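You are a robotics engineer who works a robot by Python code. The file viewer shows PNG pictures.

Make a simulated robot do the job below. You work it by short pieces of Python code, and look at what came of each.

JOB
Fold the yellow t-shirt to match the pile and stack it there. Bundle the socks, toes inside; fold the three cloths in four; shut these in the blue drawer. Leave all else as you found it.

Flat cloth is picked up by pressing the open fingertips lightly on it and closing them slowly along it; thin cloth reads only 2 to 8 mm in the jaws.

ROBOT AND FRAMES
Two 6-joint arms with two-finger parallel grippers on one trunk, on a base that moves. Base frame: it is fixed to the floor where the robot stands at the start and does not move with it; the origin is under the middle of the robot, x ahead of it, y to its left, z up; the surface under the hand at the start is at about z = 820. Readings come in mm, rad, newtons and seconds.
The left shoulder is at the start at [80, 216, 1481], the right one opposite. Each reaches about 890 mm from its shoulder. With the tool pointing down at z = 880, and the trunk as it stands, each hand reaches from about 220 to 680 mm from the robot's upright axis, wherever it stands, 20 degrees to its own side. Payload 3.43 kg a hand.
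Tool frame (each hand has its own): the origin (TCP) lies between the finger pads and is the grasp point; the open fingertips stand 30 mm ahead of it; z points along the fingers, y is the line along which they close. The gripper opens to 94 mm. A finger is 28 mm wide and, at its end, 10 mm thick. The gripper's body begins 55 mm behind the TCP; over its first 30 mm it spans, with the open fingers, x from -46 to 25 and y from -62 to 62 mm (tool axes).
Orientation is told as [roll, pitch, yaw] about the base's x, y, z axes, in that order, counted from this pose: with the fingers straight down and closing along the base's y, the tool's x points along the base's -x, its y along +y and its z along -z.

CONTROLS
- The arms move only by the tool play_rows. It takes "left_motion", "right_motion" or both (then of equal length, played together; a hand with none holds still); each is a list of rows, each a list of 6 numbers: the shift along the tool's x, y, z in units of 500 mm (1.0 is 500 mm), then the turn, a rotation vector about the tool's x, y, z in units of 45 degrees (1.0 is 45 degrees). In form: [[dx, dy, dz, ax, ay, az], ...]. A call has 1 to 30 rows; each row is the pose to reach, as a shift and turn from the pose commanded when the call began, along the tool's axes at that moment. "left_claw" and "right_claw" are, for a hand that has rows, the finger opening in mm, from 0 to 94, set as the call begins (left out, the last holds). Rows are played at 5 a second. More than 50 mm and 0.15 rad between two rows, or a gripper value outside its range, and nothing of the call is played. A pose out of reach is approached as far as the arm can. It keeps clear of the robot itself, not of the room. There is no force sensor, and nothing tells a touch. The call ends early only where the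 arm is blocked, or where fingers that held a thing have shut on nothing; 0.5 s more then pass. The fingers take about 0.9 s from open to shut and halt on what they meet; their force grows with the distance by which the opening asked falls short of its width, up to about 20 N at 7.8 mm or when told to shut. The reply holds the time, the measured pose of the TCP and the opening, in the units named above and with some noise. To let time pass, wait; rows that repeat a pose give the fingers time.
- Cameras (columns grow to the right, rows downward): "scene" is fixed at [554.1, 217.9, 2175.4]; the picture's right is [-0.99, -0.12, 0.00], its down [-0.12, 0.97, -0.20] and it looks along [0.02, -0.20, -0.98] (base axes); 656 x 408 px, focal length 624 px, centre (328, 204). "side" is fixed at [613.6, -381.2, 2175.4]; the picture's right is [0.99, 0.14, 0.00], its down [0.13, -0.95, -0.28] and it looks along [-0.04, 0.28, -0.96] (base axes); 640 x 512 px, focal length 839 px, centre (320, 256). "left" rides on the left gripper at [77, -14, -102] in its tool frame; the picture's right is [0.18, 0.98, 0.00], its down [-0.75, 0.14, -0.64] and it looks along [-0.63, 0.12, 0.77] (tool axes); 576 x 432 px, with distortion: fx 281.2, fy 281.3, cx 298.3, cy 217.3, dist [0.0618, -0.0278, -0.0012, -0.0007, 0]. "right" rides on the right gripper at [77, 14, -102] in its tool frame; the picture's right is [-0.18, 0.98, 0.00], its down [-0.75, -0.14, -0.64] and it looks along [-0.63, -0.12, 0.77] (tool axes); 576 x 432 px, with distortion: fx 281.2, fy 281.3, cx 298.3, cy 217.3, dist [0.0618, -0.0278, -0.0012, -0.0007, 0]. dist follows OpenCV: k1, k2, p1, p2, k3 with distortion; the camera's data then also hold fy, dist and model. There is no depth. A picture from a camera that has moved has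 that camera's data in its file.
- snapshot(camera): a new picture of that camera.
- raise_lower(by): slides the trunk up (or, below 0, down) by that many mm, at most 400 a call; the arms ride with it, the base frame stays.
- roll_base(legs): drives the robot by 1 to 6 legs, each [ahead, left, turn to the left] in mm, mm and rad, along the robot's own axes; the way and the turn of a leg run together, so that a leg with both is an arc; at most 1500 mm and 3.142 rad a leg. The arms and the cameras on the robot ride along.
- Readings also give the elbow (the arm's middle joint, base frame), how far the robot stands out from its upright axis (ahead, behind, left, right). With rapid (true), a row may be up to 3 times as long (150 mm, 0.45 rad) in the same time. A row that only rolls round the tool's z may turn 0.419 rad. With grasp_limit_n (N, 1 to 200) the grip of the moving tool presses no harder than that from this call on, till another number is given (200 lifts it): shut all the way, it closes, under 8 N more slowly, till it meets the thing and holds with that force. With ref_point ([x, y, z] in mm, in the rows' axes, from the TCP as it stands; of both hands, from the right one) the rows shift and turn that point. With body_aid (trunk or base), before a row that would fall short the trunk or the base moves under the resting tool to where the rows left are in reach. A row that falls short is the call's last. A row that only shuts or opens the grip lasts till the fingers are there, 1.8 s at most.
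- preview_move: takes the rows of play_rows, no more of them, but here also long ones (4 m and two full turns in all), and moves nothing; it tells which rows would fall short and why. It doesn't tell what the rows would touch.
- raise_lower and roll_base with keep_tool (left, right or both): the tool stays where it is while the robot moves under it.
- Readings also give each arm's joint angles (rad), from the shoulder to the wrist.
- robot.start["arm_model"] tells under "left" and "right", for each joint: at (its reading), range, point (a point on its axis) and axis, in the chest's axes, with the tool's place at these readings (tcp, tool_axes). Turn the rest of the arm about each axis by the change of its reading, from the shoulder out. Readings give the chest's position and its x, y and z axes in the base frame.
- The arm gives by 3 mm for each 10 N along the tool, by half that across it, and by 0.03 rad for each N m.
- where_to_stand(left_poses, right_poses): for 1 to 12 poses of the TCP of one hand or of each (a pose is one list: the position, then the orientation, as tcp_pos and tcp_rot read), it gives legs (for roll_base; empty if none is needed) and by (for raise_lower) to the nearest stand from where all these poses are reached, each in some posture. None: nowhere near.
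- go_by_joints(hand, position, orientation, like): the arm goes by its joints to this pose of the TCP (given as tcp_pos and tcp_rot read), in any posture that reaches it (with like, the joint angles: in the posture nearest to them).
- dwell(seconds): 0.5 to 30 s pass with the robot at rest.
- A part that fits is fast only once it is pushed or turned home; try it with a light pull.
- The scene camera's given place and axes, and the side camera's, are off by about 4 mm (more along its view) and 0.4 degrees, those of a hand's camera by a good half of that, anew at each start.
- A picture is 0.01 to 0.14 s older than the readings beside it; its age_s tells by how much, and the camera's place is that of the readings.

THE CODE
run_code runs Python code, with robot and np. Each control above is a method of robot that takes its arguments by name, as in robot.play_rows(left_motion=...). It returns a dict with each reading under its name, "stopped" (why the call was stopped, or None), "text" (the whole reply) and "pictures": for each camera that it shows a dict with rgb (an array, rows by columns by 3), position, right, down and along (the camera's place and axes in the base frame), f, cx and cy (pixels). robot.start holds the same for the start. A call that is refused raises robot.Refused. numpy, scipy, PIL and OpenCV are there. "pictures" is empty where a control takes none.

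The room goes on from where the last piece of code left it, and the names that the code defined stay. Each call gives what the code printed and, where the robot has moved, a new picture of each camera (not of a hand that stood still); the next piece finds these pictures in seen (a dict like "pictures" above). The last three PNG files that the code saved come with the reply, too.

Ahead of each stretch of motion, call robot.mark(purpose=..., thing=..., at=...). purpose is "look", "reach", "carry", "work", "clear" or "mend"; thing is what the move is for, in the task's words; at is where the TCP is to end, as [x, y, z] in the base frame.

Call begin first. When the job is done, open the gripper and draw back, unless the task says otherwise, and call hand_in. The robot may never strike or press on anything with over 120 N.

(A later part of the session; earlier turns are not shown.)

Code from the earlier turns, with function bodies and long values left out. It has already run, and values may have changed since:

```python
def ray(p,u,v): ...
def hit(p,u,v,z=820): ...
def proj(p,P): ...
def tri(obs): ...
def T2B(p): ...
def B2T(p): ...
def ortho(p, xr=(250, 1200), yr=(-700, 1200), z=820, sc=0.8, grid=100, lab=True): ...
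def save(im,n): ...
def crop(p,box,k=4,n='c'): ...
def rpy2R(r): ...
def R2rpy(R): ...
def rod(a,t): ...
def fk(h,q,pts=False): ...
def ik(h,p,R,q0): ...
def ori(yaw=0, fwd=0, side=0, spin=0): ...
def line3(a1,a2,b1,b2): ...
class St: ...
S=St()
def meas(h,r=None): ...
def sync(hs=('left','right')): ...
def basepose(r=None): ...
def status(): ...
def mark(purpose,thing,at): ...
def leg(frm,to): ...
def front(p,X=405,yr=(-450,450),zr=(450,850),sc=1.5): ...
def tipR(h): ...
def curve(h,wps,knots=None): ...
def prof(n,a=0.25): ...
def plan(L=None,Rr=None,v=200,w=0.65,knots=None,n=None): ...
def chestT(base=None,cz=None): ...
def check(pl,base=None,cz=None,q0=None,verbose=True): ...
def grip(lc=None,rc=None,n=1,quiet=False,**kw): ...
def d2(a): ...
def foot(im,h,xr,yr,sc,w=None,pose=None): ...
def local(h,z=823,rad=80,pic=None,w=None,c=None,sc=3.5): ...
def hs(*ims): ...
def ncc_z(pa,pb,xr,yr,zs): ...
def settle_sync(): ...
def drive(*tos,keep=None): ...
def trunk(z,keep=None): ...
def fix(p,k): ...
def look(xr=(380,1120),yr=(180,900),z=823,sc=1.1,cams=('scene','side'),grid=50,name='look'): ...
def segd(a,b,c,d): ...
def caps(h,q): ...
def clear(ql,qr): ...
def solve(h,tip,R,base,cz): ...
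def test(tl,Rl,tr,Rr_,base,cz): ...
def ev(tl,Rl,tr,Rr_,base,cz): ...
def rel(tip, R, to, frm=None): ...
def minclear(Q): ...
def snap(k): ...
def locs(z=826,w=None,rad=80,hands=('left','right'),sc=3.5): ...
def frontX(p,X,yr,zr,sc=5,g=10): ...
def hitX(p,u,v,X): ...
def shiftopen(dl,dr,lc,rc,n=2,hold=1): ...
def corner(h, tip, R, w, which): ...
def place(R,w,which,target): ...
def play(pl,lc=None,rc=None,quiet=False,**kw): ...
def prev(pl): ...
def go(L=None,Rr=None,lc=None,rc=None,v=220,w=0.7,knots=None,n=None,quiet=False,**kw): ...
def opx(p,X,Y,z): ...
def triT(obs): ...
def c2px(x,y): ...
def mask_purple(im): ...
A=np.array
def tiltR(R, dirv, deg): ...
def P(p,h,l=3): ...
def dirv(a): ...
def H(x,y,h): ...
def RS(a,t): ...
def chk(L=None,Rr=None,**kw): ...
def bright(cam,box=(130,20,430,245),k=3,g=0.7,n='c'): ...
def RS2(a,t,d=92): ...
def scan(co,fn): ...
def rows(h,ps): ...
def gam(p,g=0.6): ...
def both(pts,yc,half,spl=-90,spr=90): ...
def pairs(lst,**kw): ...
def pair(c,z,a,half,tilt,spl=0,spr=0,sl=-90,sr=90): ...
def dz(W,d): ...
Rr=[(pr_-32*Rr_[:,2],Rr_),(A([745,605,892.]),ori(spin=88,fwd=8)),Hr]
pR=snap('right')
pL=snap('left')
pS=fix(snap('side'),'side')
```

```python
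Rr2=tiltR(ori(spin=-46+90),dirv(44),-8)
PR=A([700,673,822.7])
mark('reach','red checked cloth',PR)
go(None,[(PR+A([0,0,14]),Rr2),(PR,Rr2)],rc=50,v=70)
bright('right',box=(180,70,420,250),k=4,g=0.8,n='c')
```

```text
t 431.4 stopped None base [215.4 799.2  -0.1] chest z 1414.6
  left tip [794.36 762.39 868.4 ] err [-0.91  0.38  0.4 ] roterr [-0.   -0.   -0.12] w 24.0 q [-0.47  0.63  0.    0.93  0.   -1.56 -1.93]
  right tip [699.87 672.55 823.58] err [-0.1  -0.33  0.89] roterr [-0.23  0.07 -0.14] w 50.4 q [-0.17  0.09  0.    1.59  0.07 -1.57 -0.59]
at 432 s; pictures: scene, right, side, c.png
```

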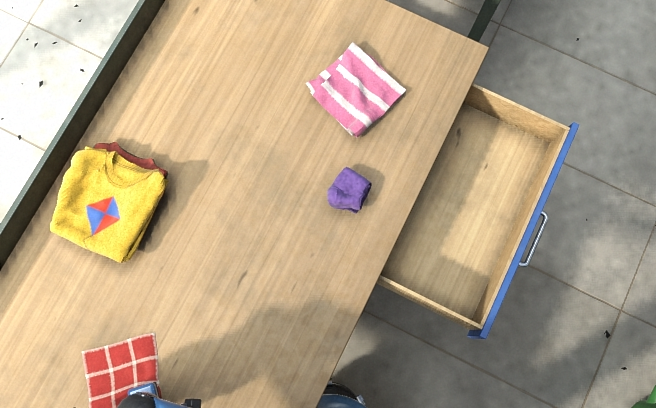

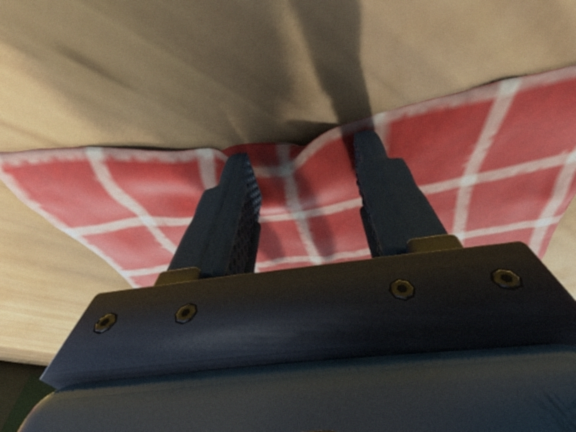

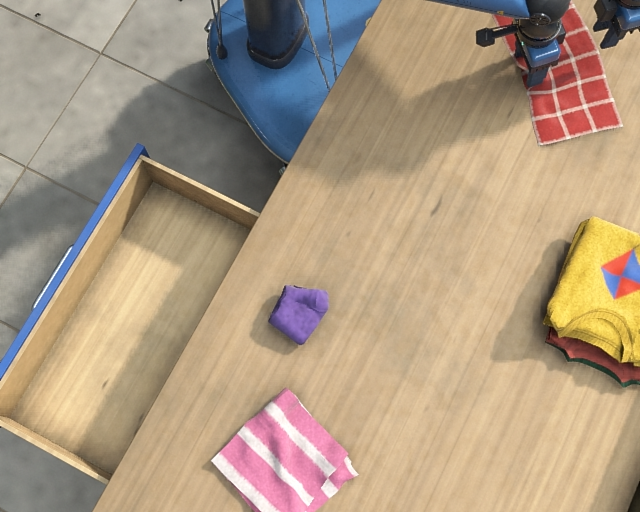

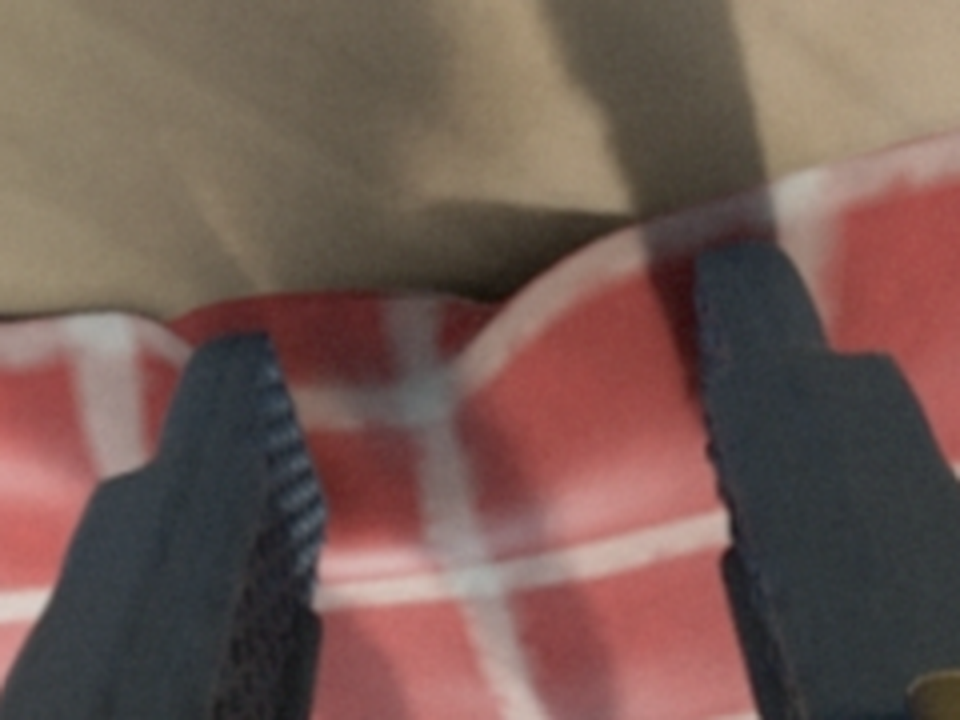

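```python
PR2=PR+dirv(-46)*9.5
mark('reach','red checked cloth',PR2)
go(None,[(PR+A([0,0,15]),Rr2),((PR+PR2)/2+A([0,0,21]),Rr2),(PR2+A([0,0,15]),Rr2),(PR2,Rr2)],v=60)
bright('right',box=(180,70,420,250),k=4,g=0.8,n='c')
```

```text
t 432.1 stopped None base [215.4 799.2  -0.1] chest z 1414.5
  left tip [794.71 762.3  868.  ] err [-0.56  0.29  0.  ] roterr [-0.   -0.   -0.12] w 24.0 q [-0.47  0.63  0.    0.93  0.   -1.56 -1.93]
  right tip [706.3  665.36 823.27] err [-0.14 -0.73  0.59] roterr [-0.14  0.31 -0.1 ] w 50.4 q [-0.15  0.11  0.    1.57  0.08 -1.57 -0.61]
at 432 s; pictures: scene, right, side, c.png
```

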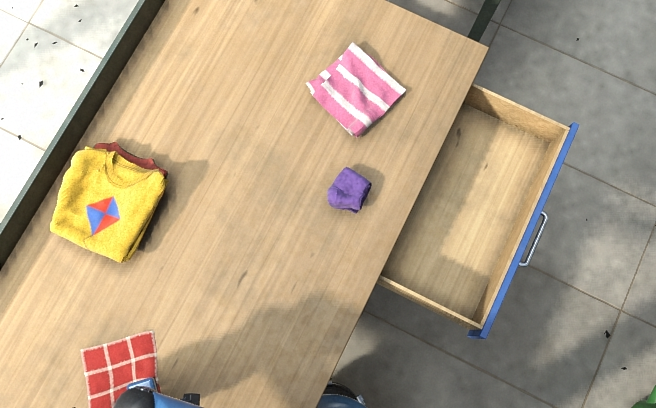

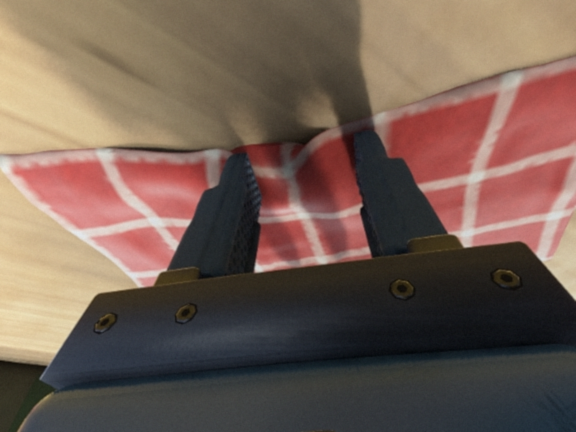

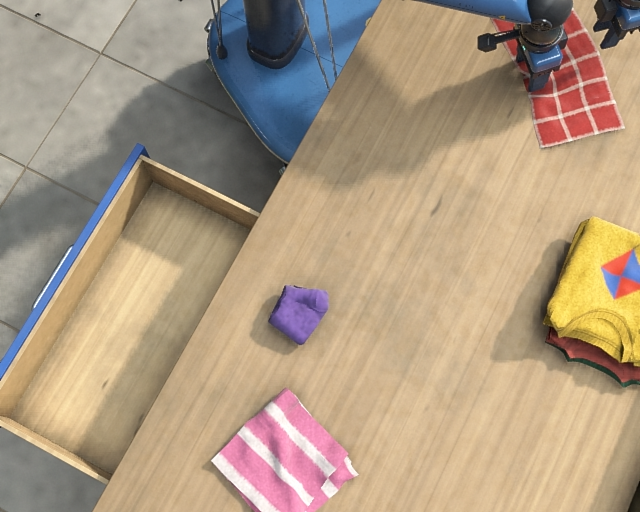

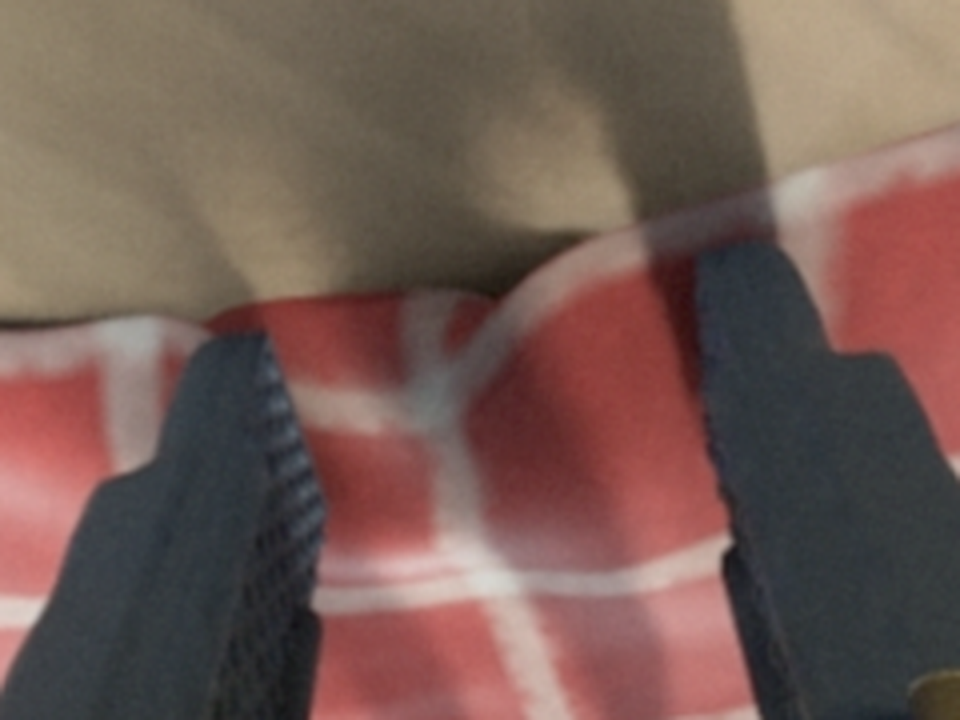

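```python
mark('work','red checked cloth',PR2+A([0,0,30]))
grip(None,0,grasp_limit_n=7.6)
bright('right',box=(180,70,420,250),k=4,g=0.8,n='c')
```

```text
t 436.2 stopped None base [215.4 799.2  -0.1] chest z 1414.6
  left tip [794.39 762.3  868.2 ] err [-0.88  0.29  0.2 ] roterr [-0.   -0.   -0.12] w 24.0 q [-0.47  0.63  0.    0.93  0.   -1.56 -1.93]
  right tip [706.96 665.4  823.59] err [ 0.43 -0.85  0.89] roterr [ 0.18  0.14 -0.15] w 2.4 q [-0.15  0.11  0.    1.57  0.08 -1.57 -0.61]
at 436 s; pictures: scene, right, side, c.png
```

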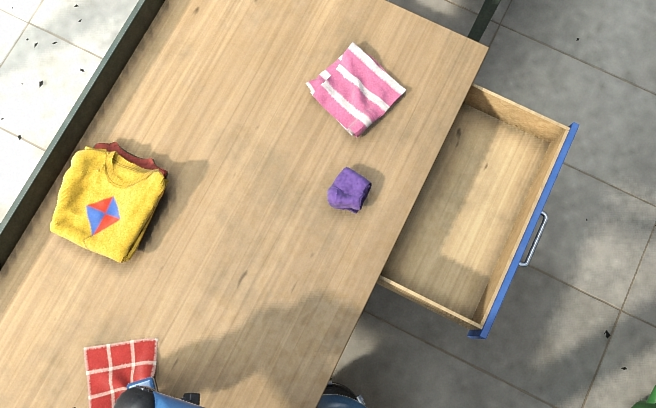

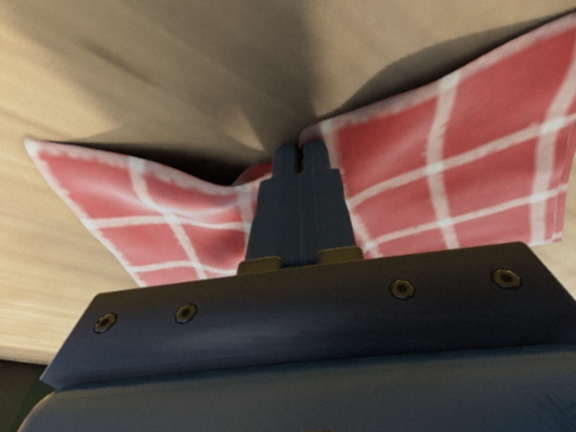

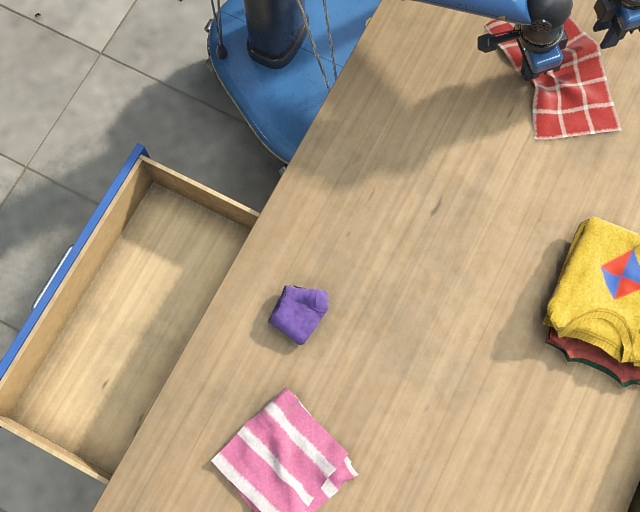

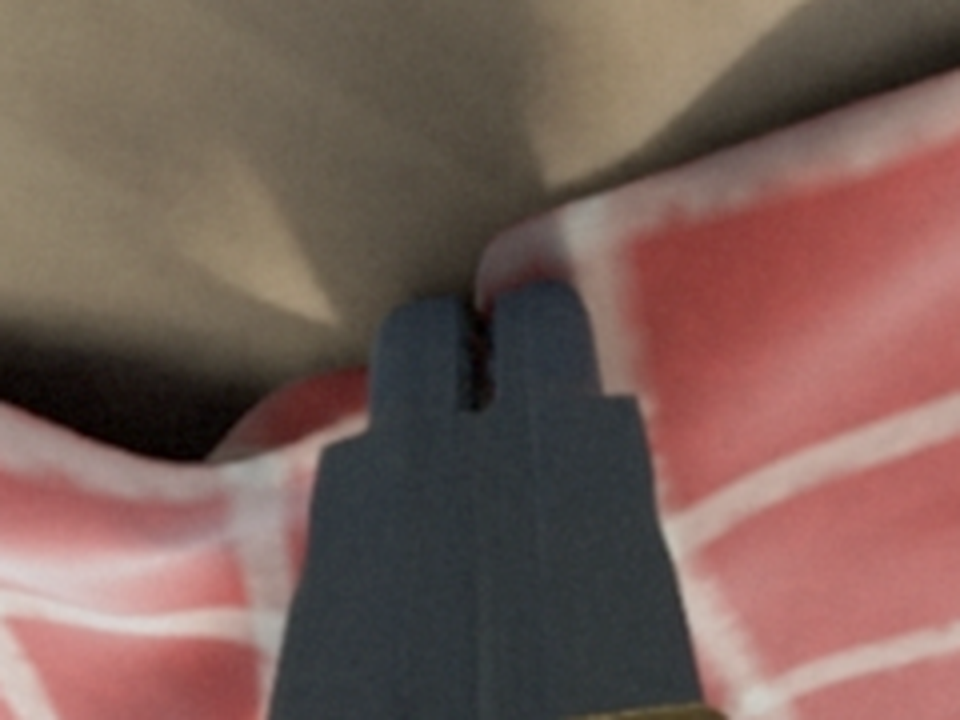

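```python
save(hs(snap('left')['rgb'],snap('right')['rgb']),'h')
crop(snap('side'),(470,0,640,150),6,'c3')
print(S.r['text'][-900:])
```

```text
clock: 436.2
left_tcp_pos: [1001.7, 456.9, 898.2]
left_tcp_rot: [0.0, 0.0, -2.73]
left_grip_width: 24.0
left_joint angles: [-0.468, 0.634, 0.0, 0.925, 0.0, -1.557, -1.925]
left_elbow: [782.0, 686.0, 1144.0]
right_tcp_pos: [883.4, 392.5, 853.3]
right_tcp_rot: [0.004, -0.14, 0.428]
right_grip_width: 2.4
right_joint angles: [-0.148, 0.108, 0.0, 1.574, 0.082, -1.569, -0.614]
right_elbow: [544.0, 440.0, 1058.0]
right joints allow a turn about the tool's z of: [3.491, -2.269]
trunk travel left (down, up): [-746.0, 94.0]
robot x, y, heading: [467.4, 683.1, -0.338]
stands out: [650.0, 390.0, 340.0, 360.0]
chest position: [465.6, 684.8, 1414.6]
chest axes: [[0.9434, -0.3315, 0.0001], [0.3315, 0.9434, 0.0], [-0.0001, 0.0001, 1.0]]
at 436 s; pictures: h.png, c3.png
```

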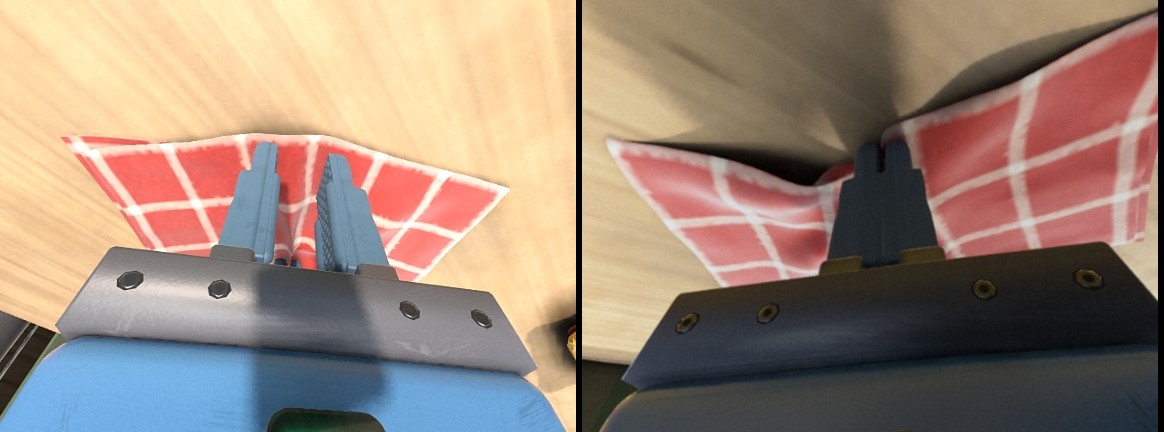

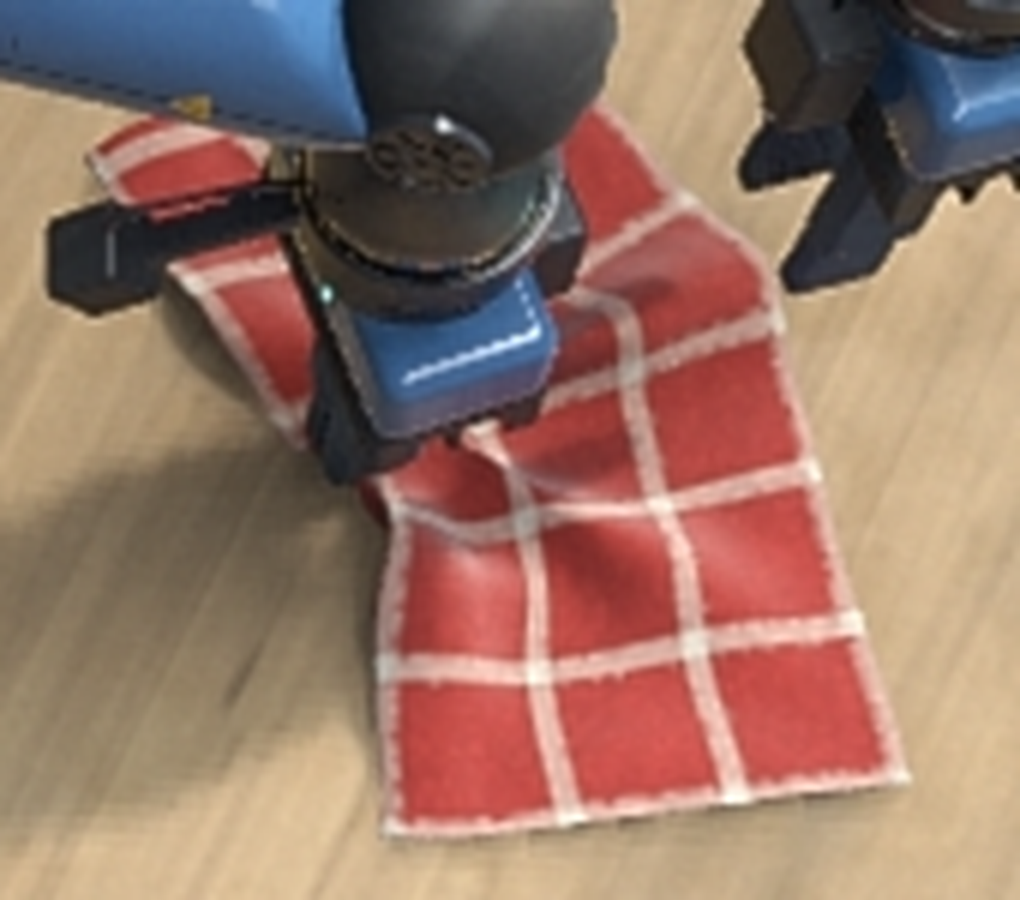

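```python
pl_,Rl_=tipR('left')
go([(pl_+A([-2,-2,-6]),Rl_)],[(PR2+A([0,0,30]),Rr2)],lc=64,rc=0,v=50,grasp_limit_n=200)
save(hs(snap('left')['rgb'],snap('right')['rgb']),'h')
crop(snap('side'),(470,0,640,150),6,'c3')
locs(z=823,rad=200,sc=1.6,w=64)
```

```text
t 437.4 stopped None base [215.4 799.2  -0.1] chest z 1414.5
  left tip [792.84 760.38 862.  ] err [-0.43  0.37  0.  ] roterr [-0.   -0.   -0.12] w 64.0 q [-0.47  0.63  0.    0.91  0.   -1.54 -1.92]
  right tip [706.98 665.81 852.99] err [ 0.49 -0.4   0.29] roterr [ 0.1   0.22 -0.15] w 2.4 q [-0.15  0.11  0.    1.66  0.08 -1.66 -0.61]
at 437 s; pictures: scene, right, left, side, h.png, c3.png, loc.png
```

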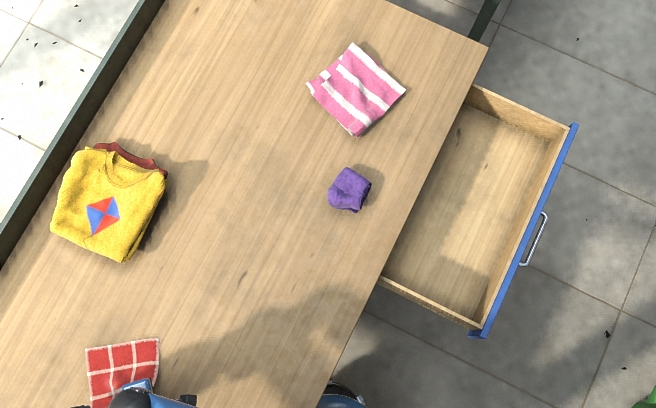

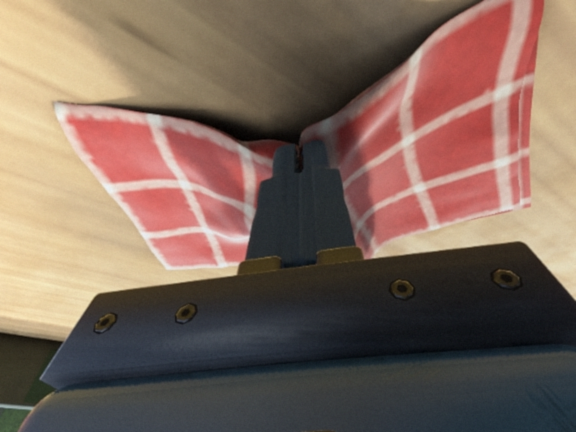

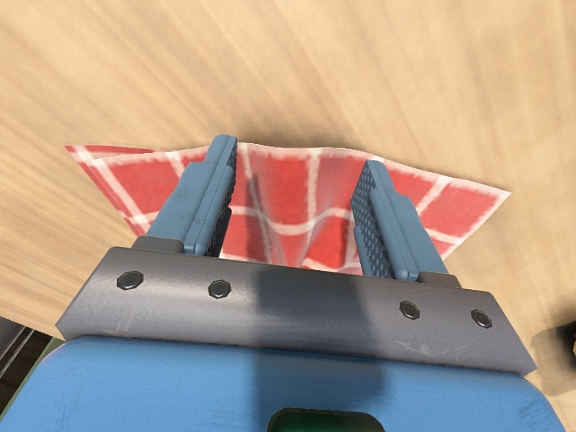

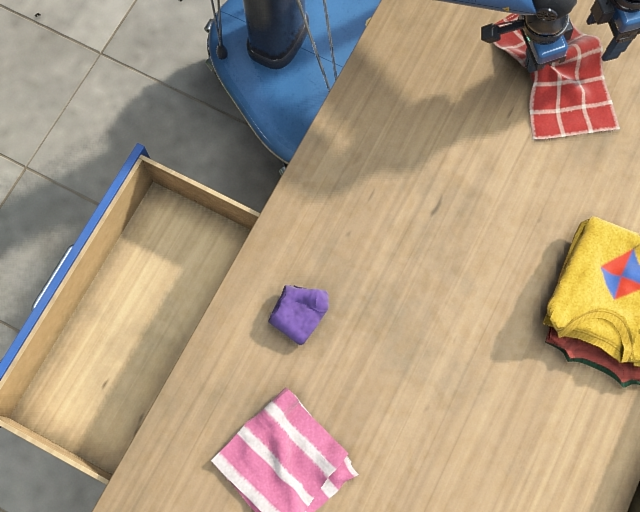

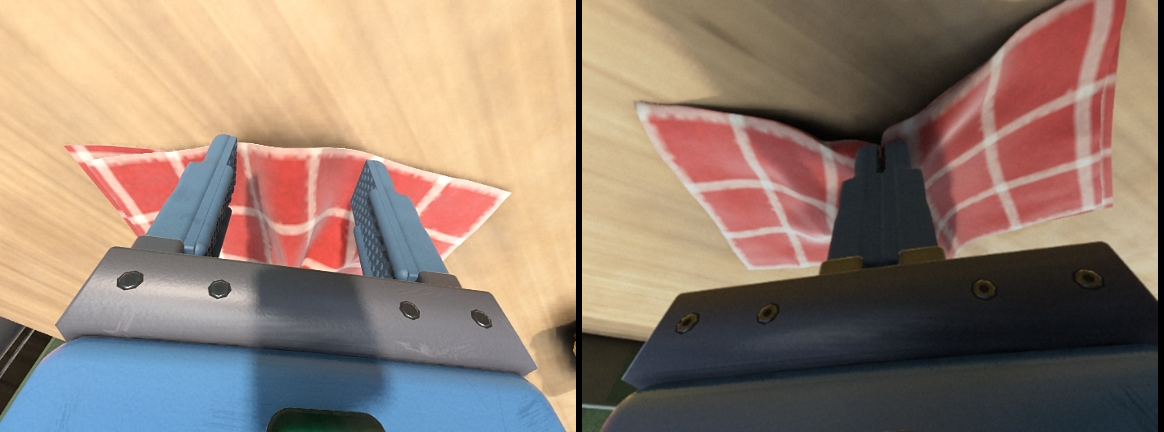

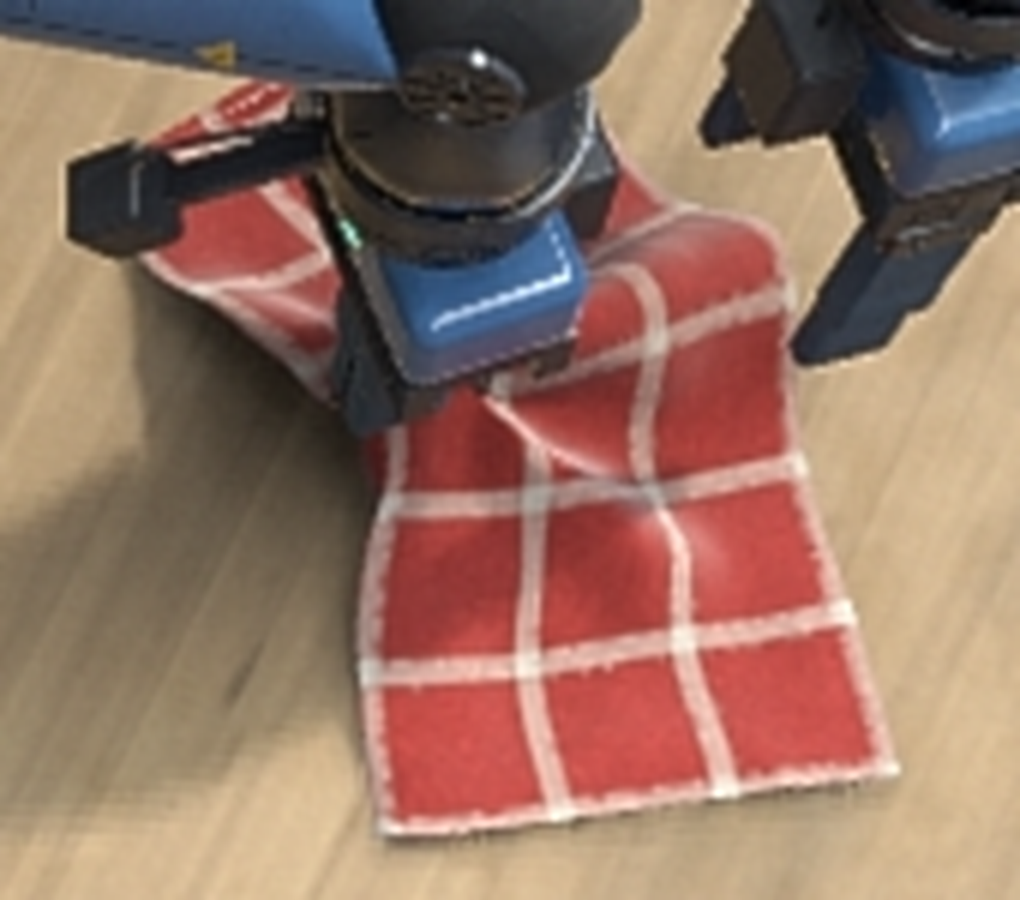

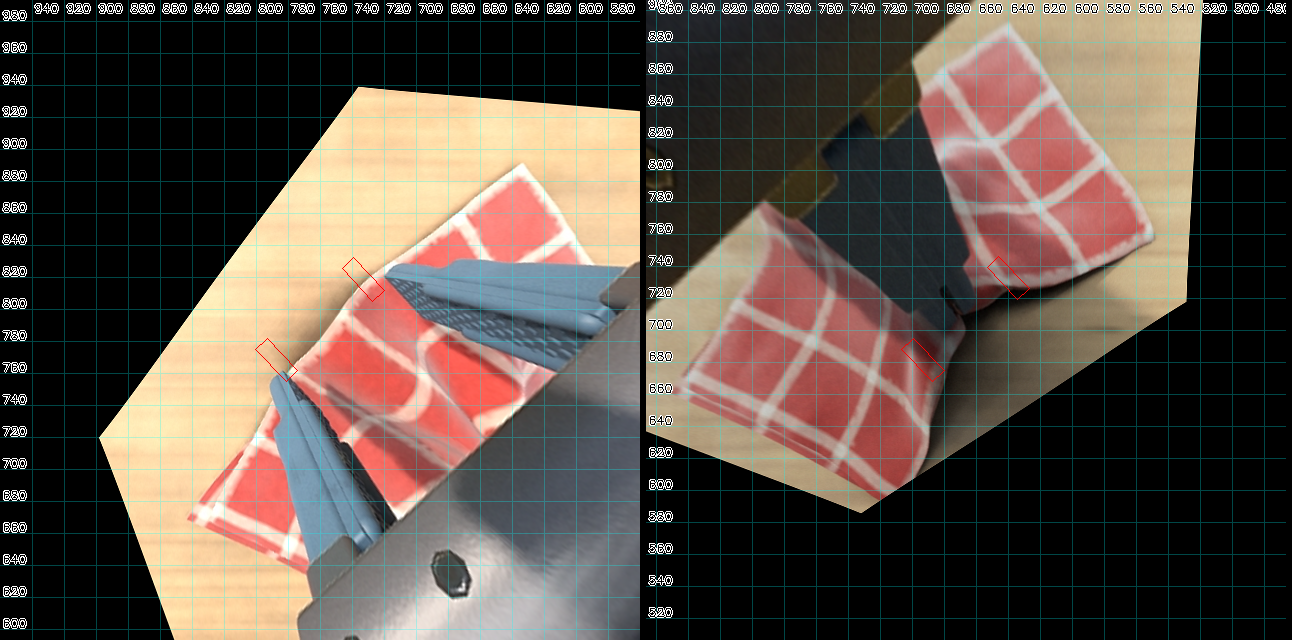

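```python
bright('left',box=(140,110,460,280),k=4,g=1.5,n='c')
```

```text
at 437 s; pictures: c.png
```

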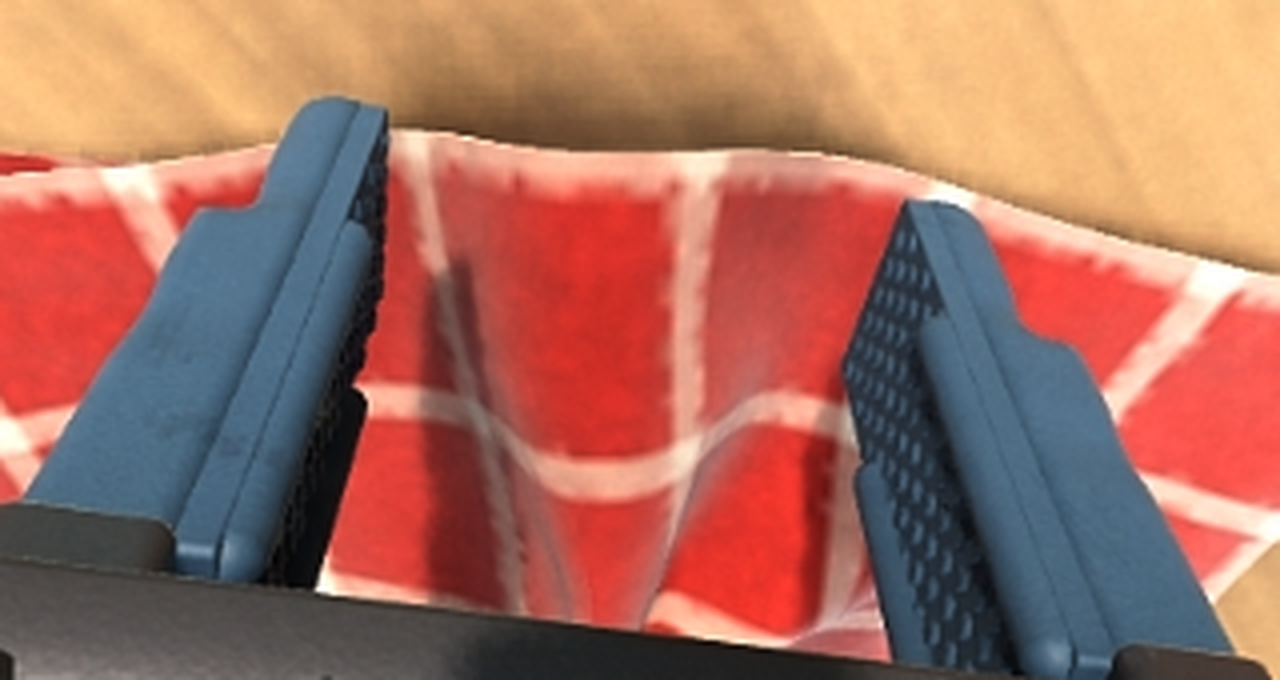

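```python
Rl2=ori(spin=-44-90)
PL=A([790.5,743.5,820.3])
L=[(PL+A([1,2,24]),Rl2),(PL,Rl2)]
print(chk(L,None,v=70))
mark('reach','red checked cloth',PL)
go(L,None,lc=68,v=70)
bright('left',box=(140,70,460,280),k=4,g=1.5,n='c')
```

```text
left n 4 maxerr 0.0 bad [] 
   qmin [-0.5   0.65  0.    0.63  0.   -1.51 -1.88] qmax [-0.49  0.71  0.    0.86  0.   -1.34 -1.84] maxstep 0.08
right n 4 maxerr 0.0 bad [] 
   qmin [-0.15  0.1   0.    1.67  0.08 -1.66 -0.6 ] qmax [-0.15  0.1   0.    1.67  0.08 -1.66 -0.6 ] maxstep 0.00
True (3, (np.float64(36.16185081781772), 'hand', 'body'))
True
t 438.7 stopped None base [215.3 799.3  -0.1] chest z 1414.7
  left tip [790.81 743.34 822.4 ] err [ 0.23 -0.07  2.1 ] roterr [-0.16 -0.16  0.09] w 68.0 q [-0.5   0.72  0.    0.62  0.   -1.33 -1.84]
  right tip [706.08 665.88 853.19] err [-0.49 -0.32  0.49] roterr [ 0.1   0.06 -0.16] w 2.4 q [-0.15  0.11  0.    1.66  0.08 -1.66 -0.61]
at 439 s; pictures: scene, left, side, c.png
```

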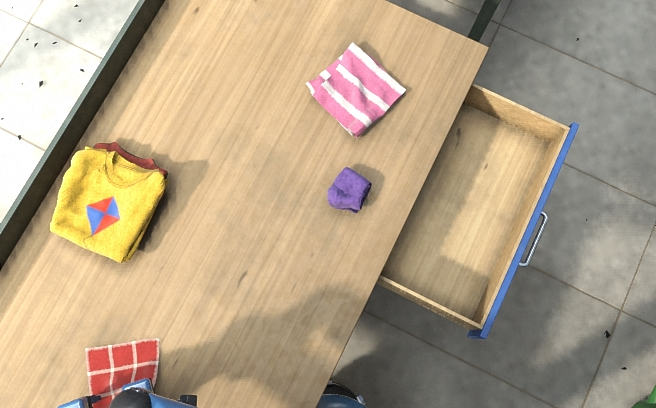

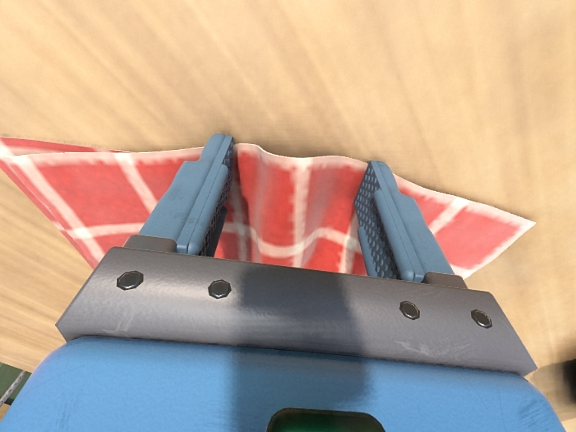

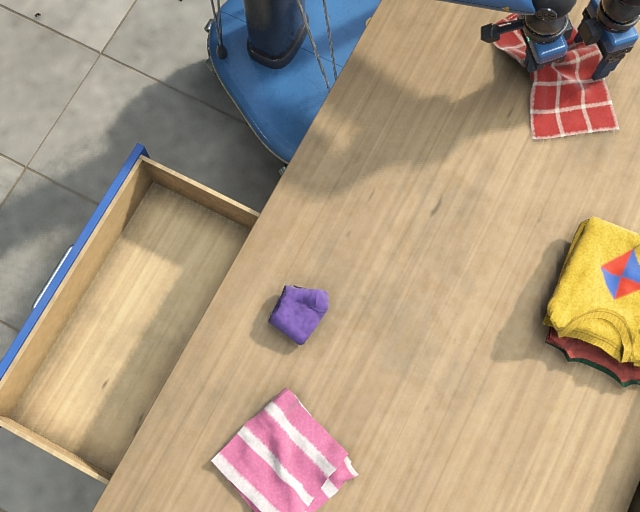

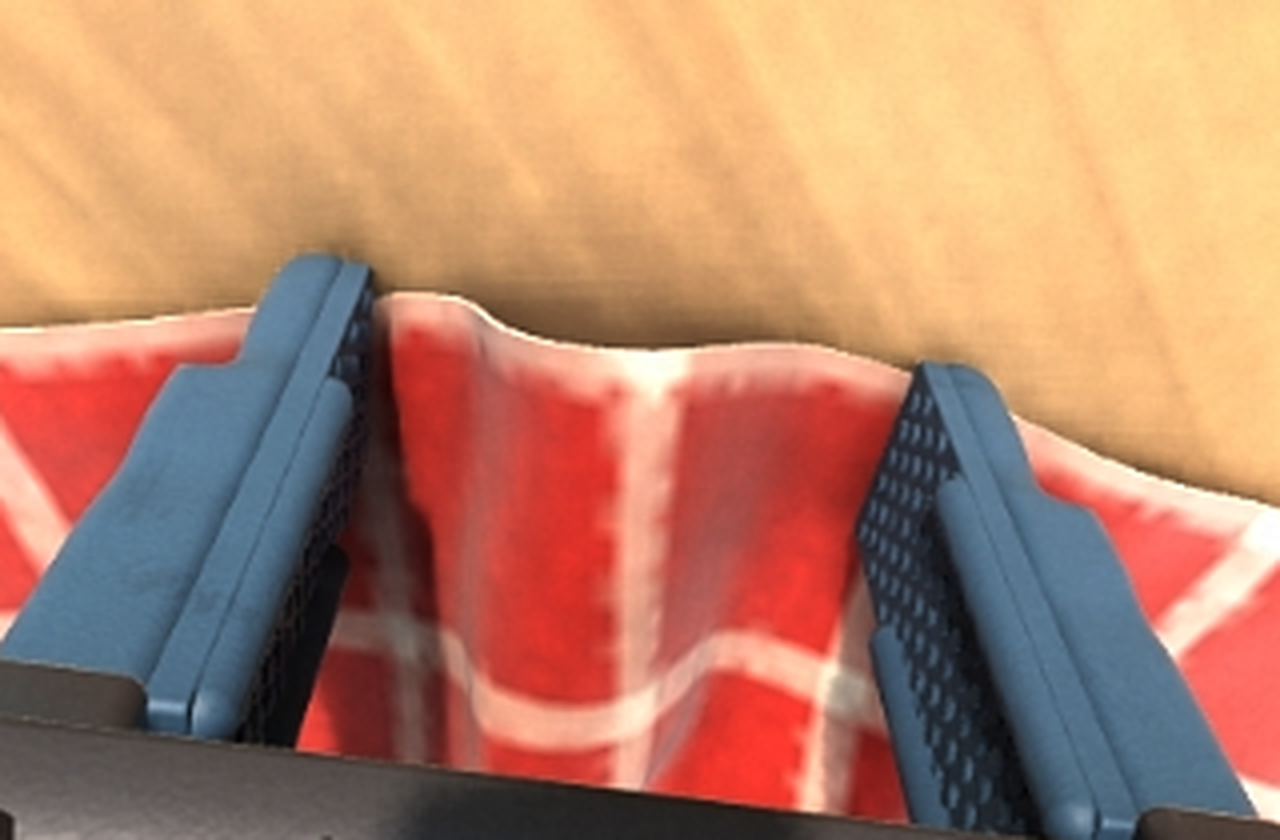

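```python
mark('work','red checked cloth',PL)
grip(0,None,grasp_limit_n=7.6)
bright('left',box=(230,100,400,200),k=6,g=1.5)
save(hs(snap('left')['rgb'],snap('right')['rgb']),'h')
```

```text
t 444.6 stopped None base [215.4 799.2  -0.1] chest z 1414.6
  left tip [790.53 743.33 822.4 ] err [-0.06 -0.17  2.1 ] roterr [ 0.   -0.16  0.09] w 3.2 q [-0.5   0.72  0.    0.63 -0.   -1.34 -1.83]
  right tip [706.48 665.87 852.99] err [-0.05 -0.38  0.29] roterr [ 0.18  0.14 -0.15] w 2.4 q [-0.15  0.11  0.    1.66  0.08 -1.66 -0.61]
at 445 s; pictures: scene, left, side, c.png, h.png
```

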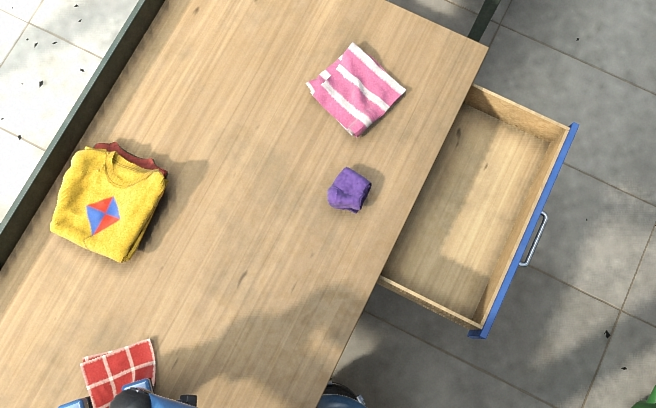

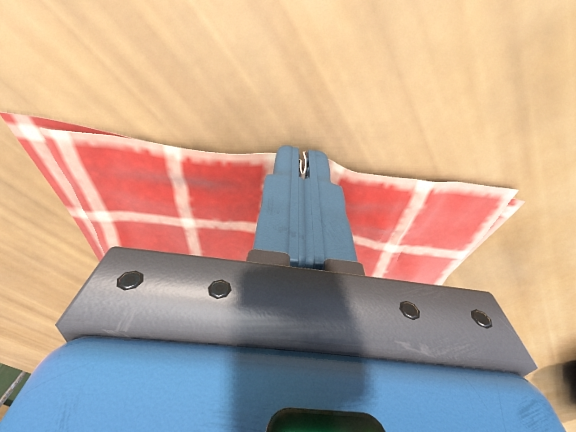

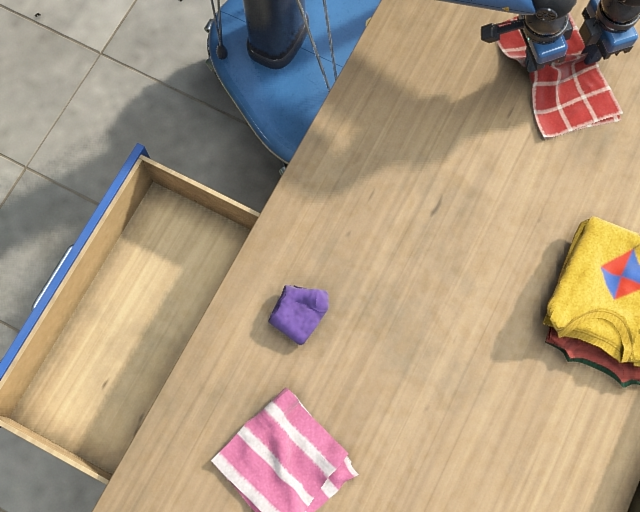

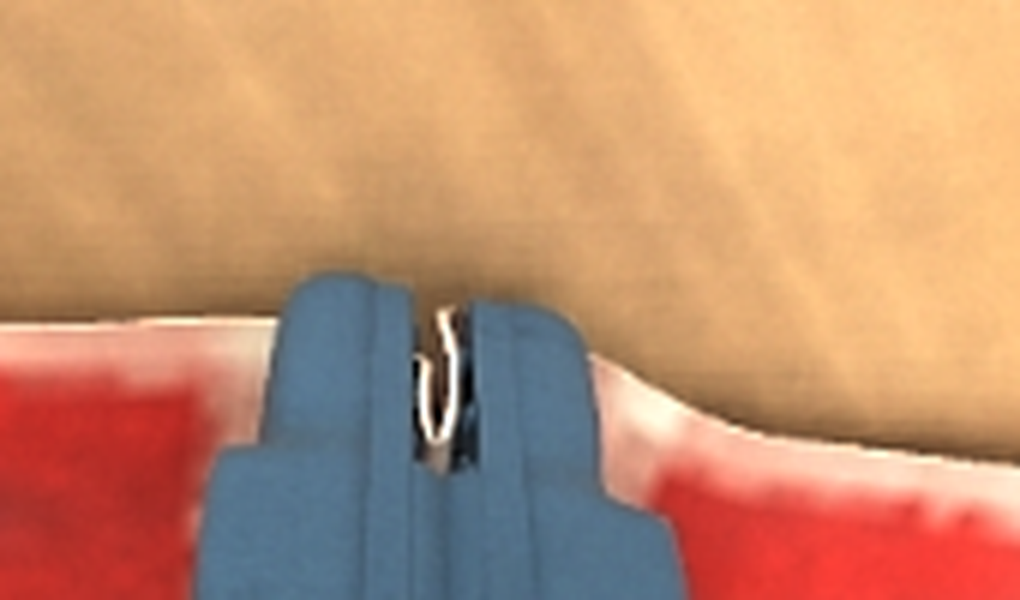

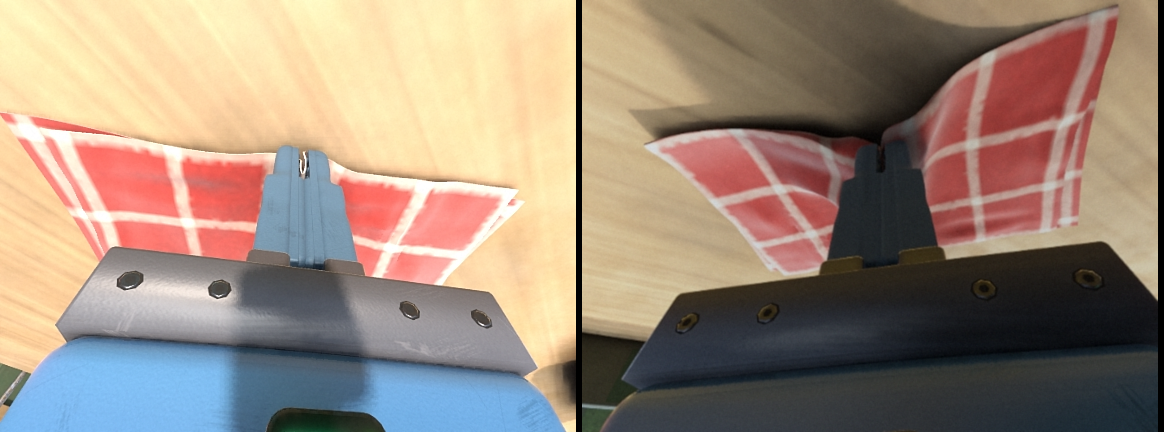

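```python
c=(748.5,704.7)
up=[(c,878,-47,62,1,0,9),(c,940,-45,63,8,0,11),((754,690),988,-35,63.5,15,2,12),((738,630),992,-20,63.5,19,6,10)]
L,Rr=pairs(up); L=[dz(w,-9) for w in L]
print(chk(L,Rr,v=130))
mark('work','red checked cloth',Rr[-1][0])
go(L,Rr,lc=0,rc=0,v=130,grasp_limit_n=200)
save(hs(snap('left')['rgb'],snap('right')['rgb']),'h')
```

```text
Traceback (most recent call last):
  File "code201", line 3, in <module>
    L,Rr=pairs(up); L=[dz(w,-9) for w in L]
                       ~~^^^^^^
  File "code165", line 3, in dz
    def dz(W,d): return [(t+A([0,0,d]),R) for t,R in W]
                                              ^^^
ValueError: too many values to unpack (expected 2)
at 445 s; pictures: none, as the robot has not moved
```

```python
L,Rr=pairs(up); L=dz(L,-9)
assert chk(L,Rr,v=130)
mark('work','red checked cloth',Rr[-1][0])
go(L,Rr,lc=0,rc=0,v=130,grasp_limit_n=200)
save(hs(snap('left')['rgb'],snap('right')['rgb']),'h')
```

```text
left n 12 maxerr 0.0 bad [] 
   qmin [-0.6   0.43  0.    0.69  0.   -1.74 -1.9 ] qmax [-0.47  0.69  0.    1.59  0.07 -1.38 -1.33] maxstep 0.15
right n 12 maxerr 0.0 bad [] 
   qmin [-0.19  0.06  0.    1.7  -0.02 -1.86 -1.29] qmax [ 0.08  0.1   0.    2.14  0.08 -1.67 -0.59] maxstep 0.13
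True (0, (np.float64(39.51223300379297), 'hand', 'body'))
t 447.4 stopped None base [215.4 799.2  -0.1] chest z 1414.5
  left tip [758.14 688.76 982.7 ] err [-1.48 -0.72 -0.31] roterr [-0.31  0.15 -0.24] w 2.8 q [-0.6   0.43  0.    1.58  0.03 -1.67 -1.33]
  right tip [716.39 570.73 992.11] err [0.01 0.32 0.07] roterr [ 0.18 -0.21 -0.04] w 2.4 q [ 0.08  0.06  0.    2.13  0.09 -1.83 -1.29]
at 448 s; pictures: scene, right, left, side, h.png
```

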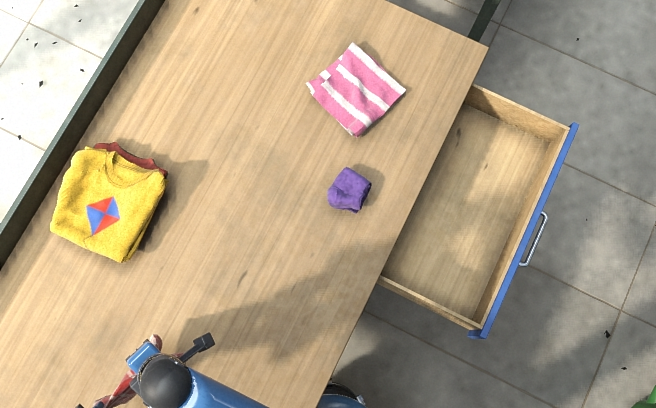

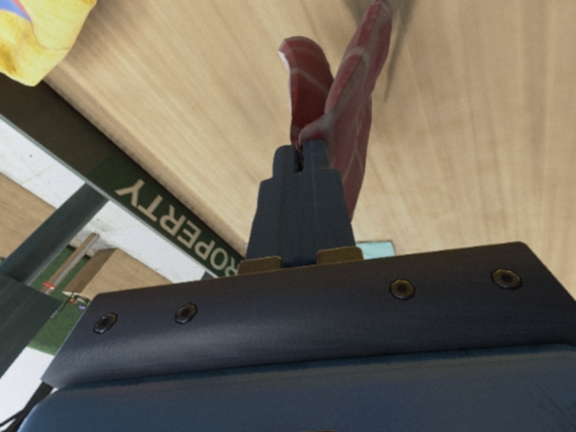

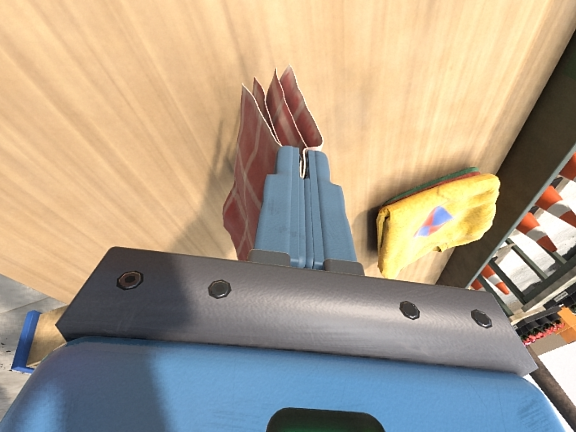

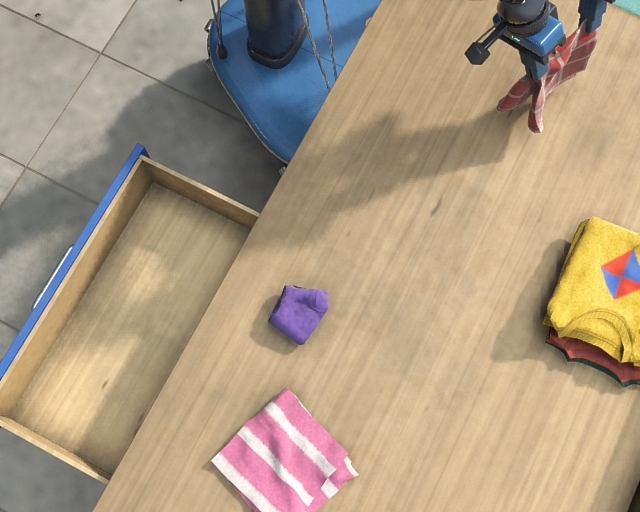

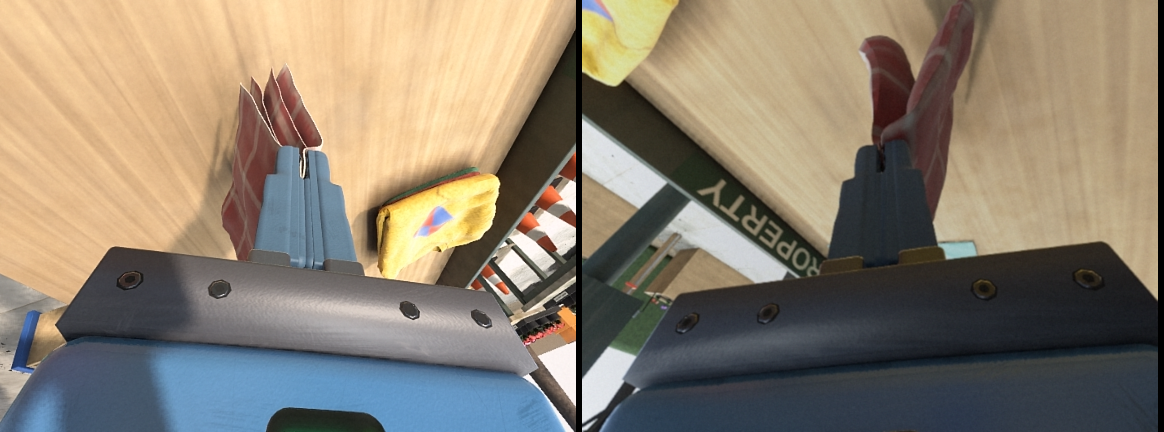

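```python
pR=snap('right'); pL=snap('left'); pS=fix(snap('side'),'side'); pC=fix(snap('scene'),'scene')
crop(pS,(470,0,640,150),6,'c3'); crop(pR,(240,0,420,200),5,'c1'); crop(pC,(70,300,230,408),6,'c2')
print(triT([(pR,385,2),(pS,501,110)])); print(triT([(pR,285,40),(pS,536,130)]))
```

```text
(array([686.06, 557.76, 840.73]), array([3.2, 3.2]))
(array([756.71, 541.16, 861.09]), array([0.6, 0.6]))
at 449 s; pictures: c3.png, c1.png, c2.png
```

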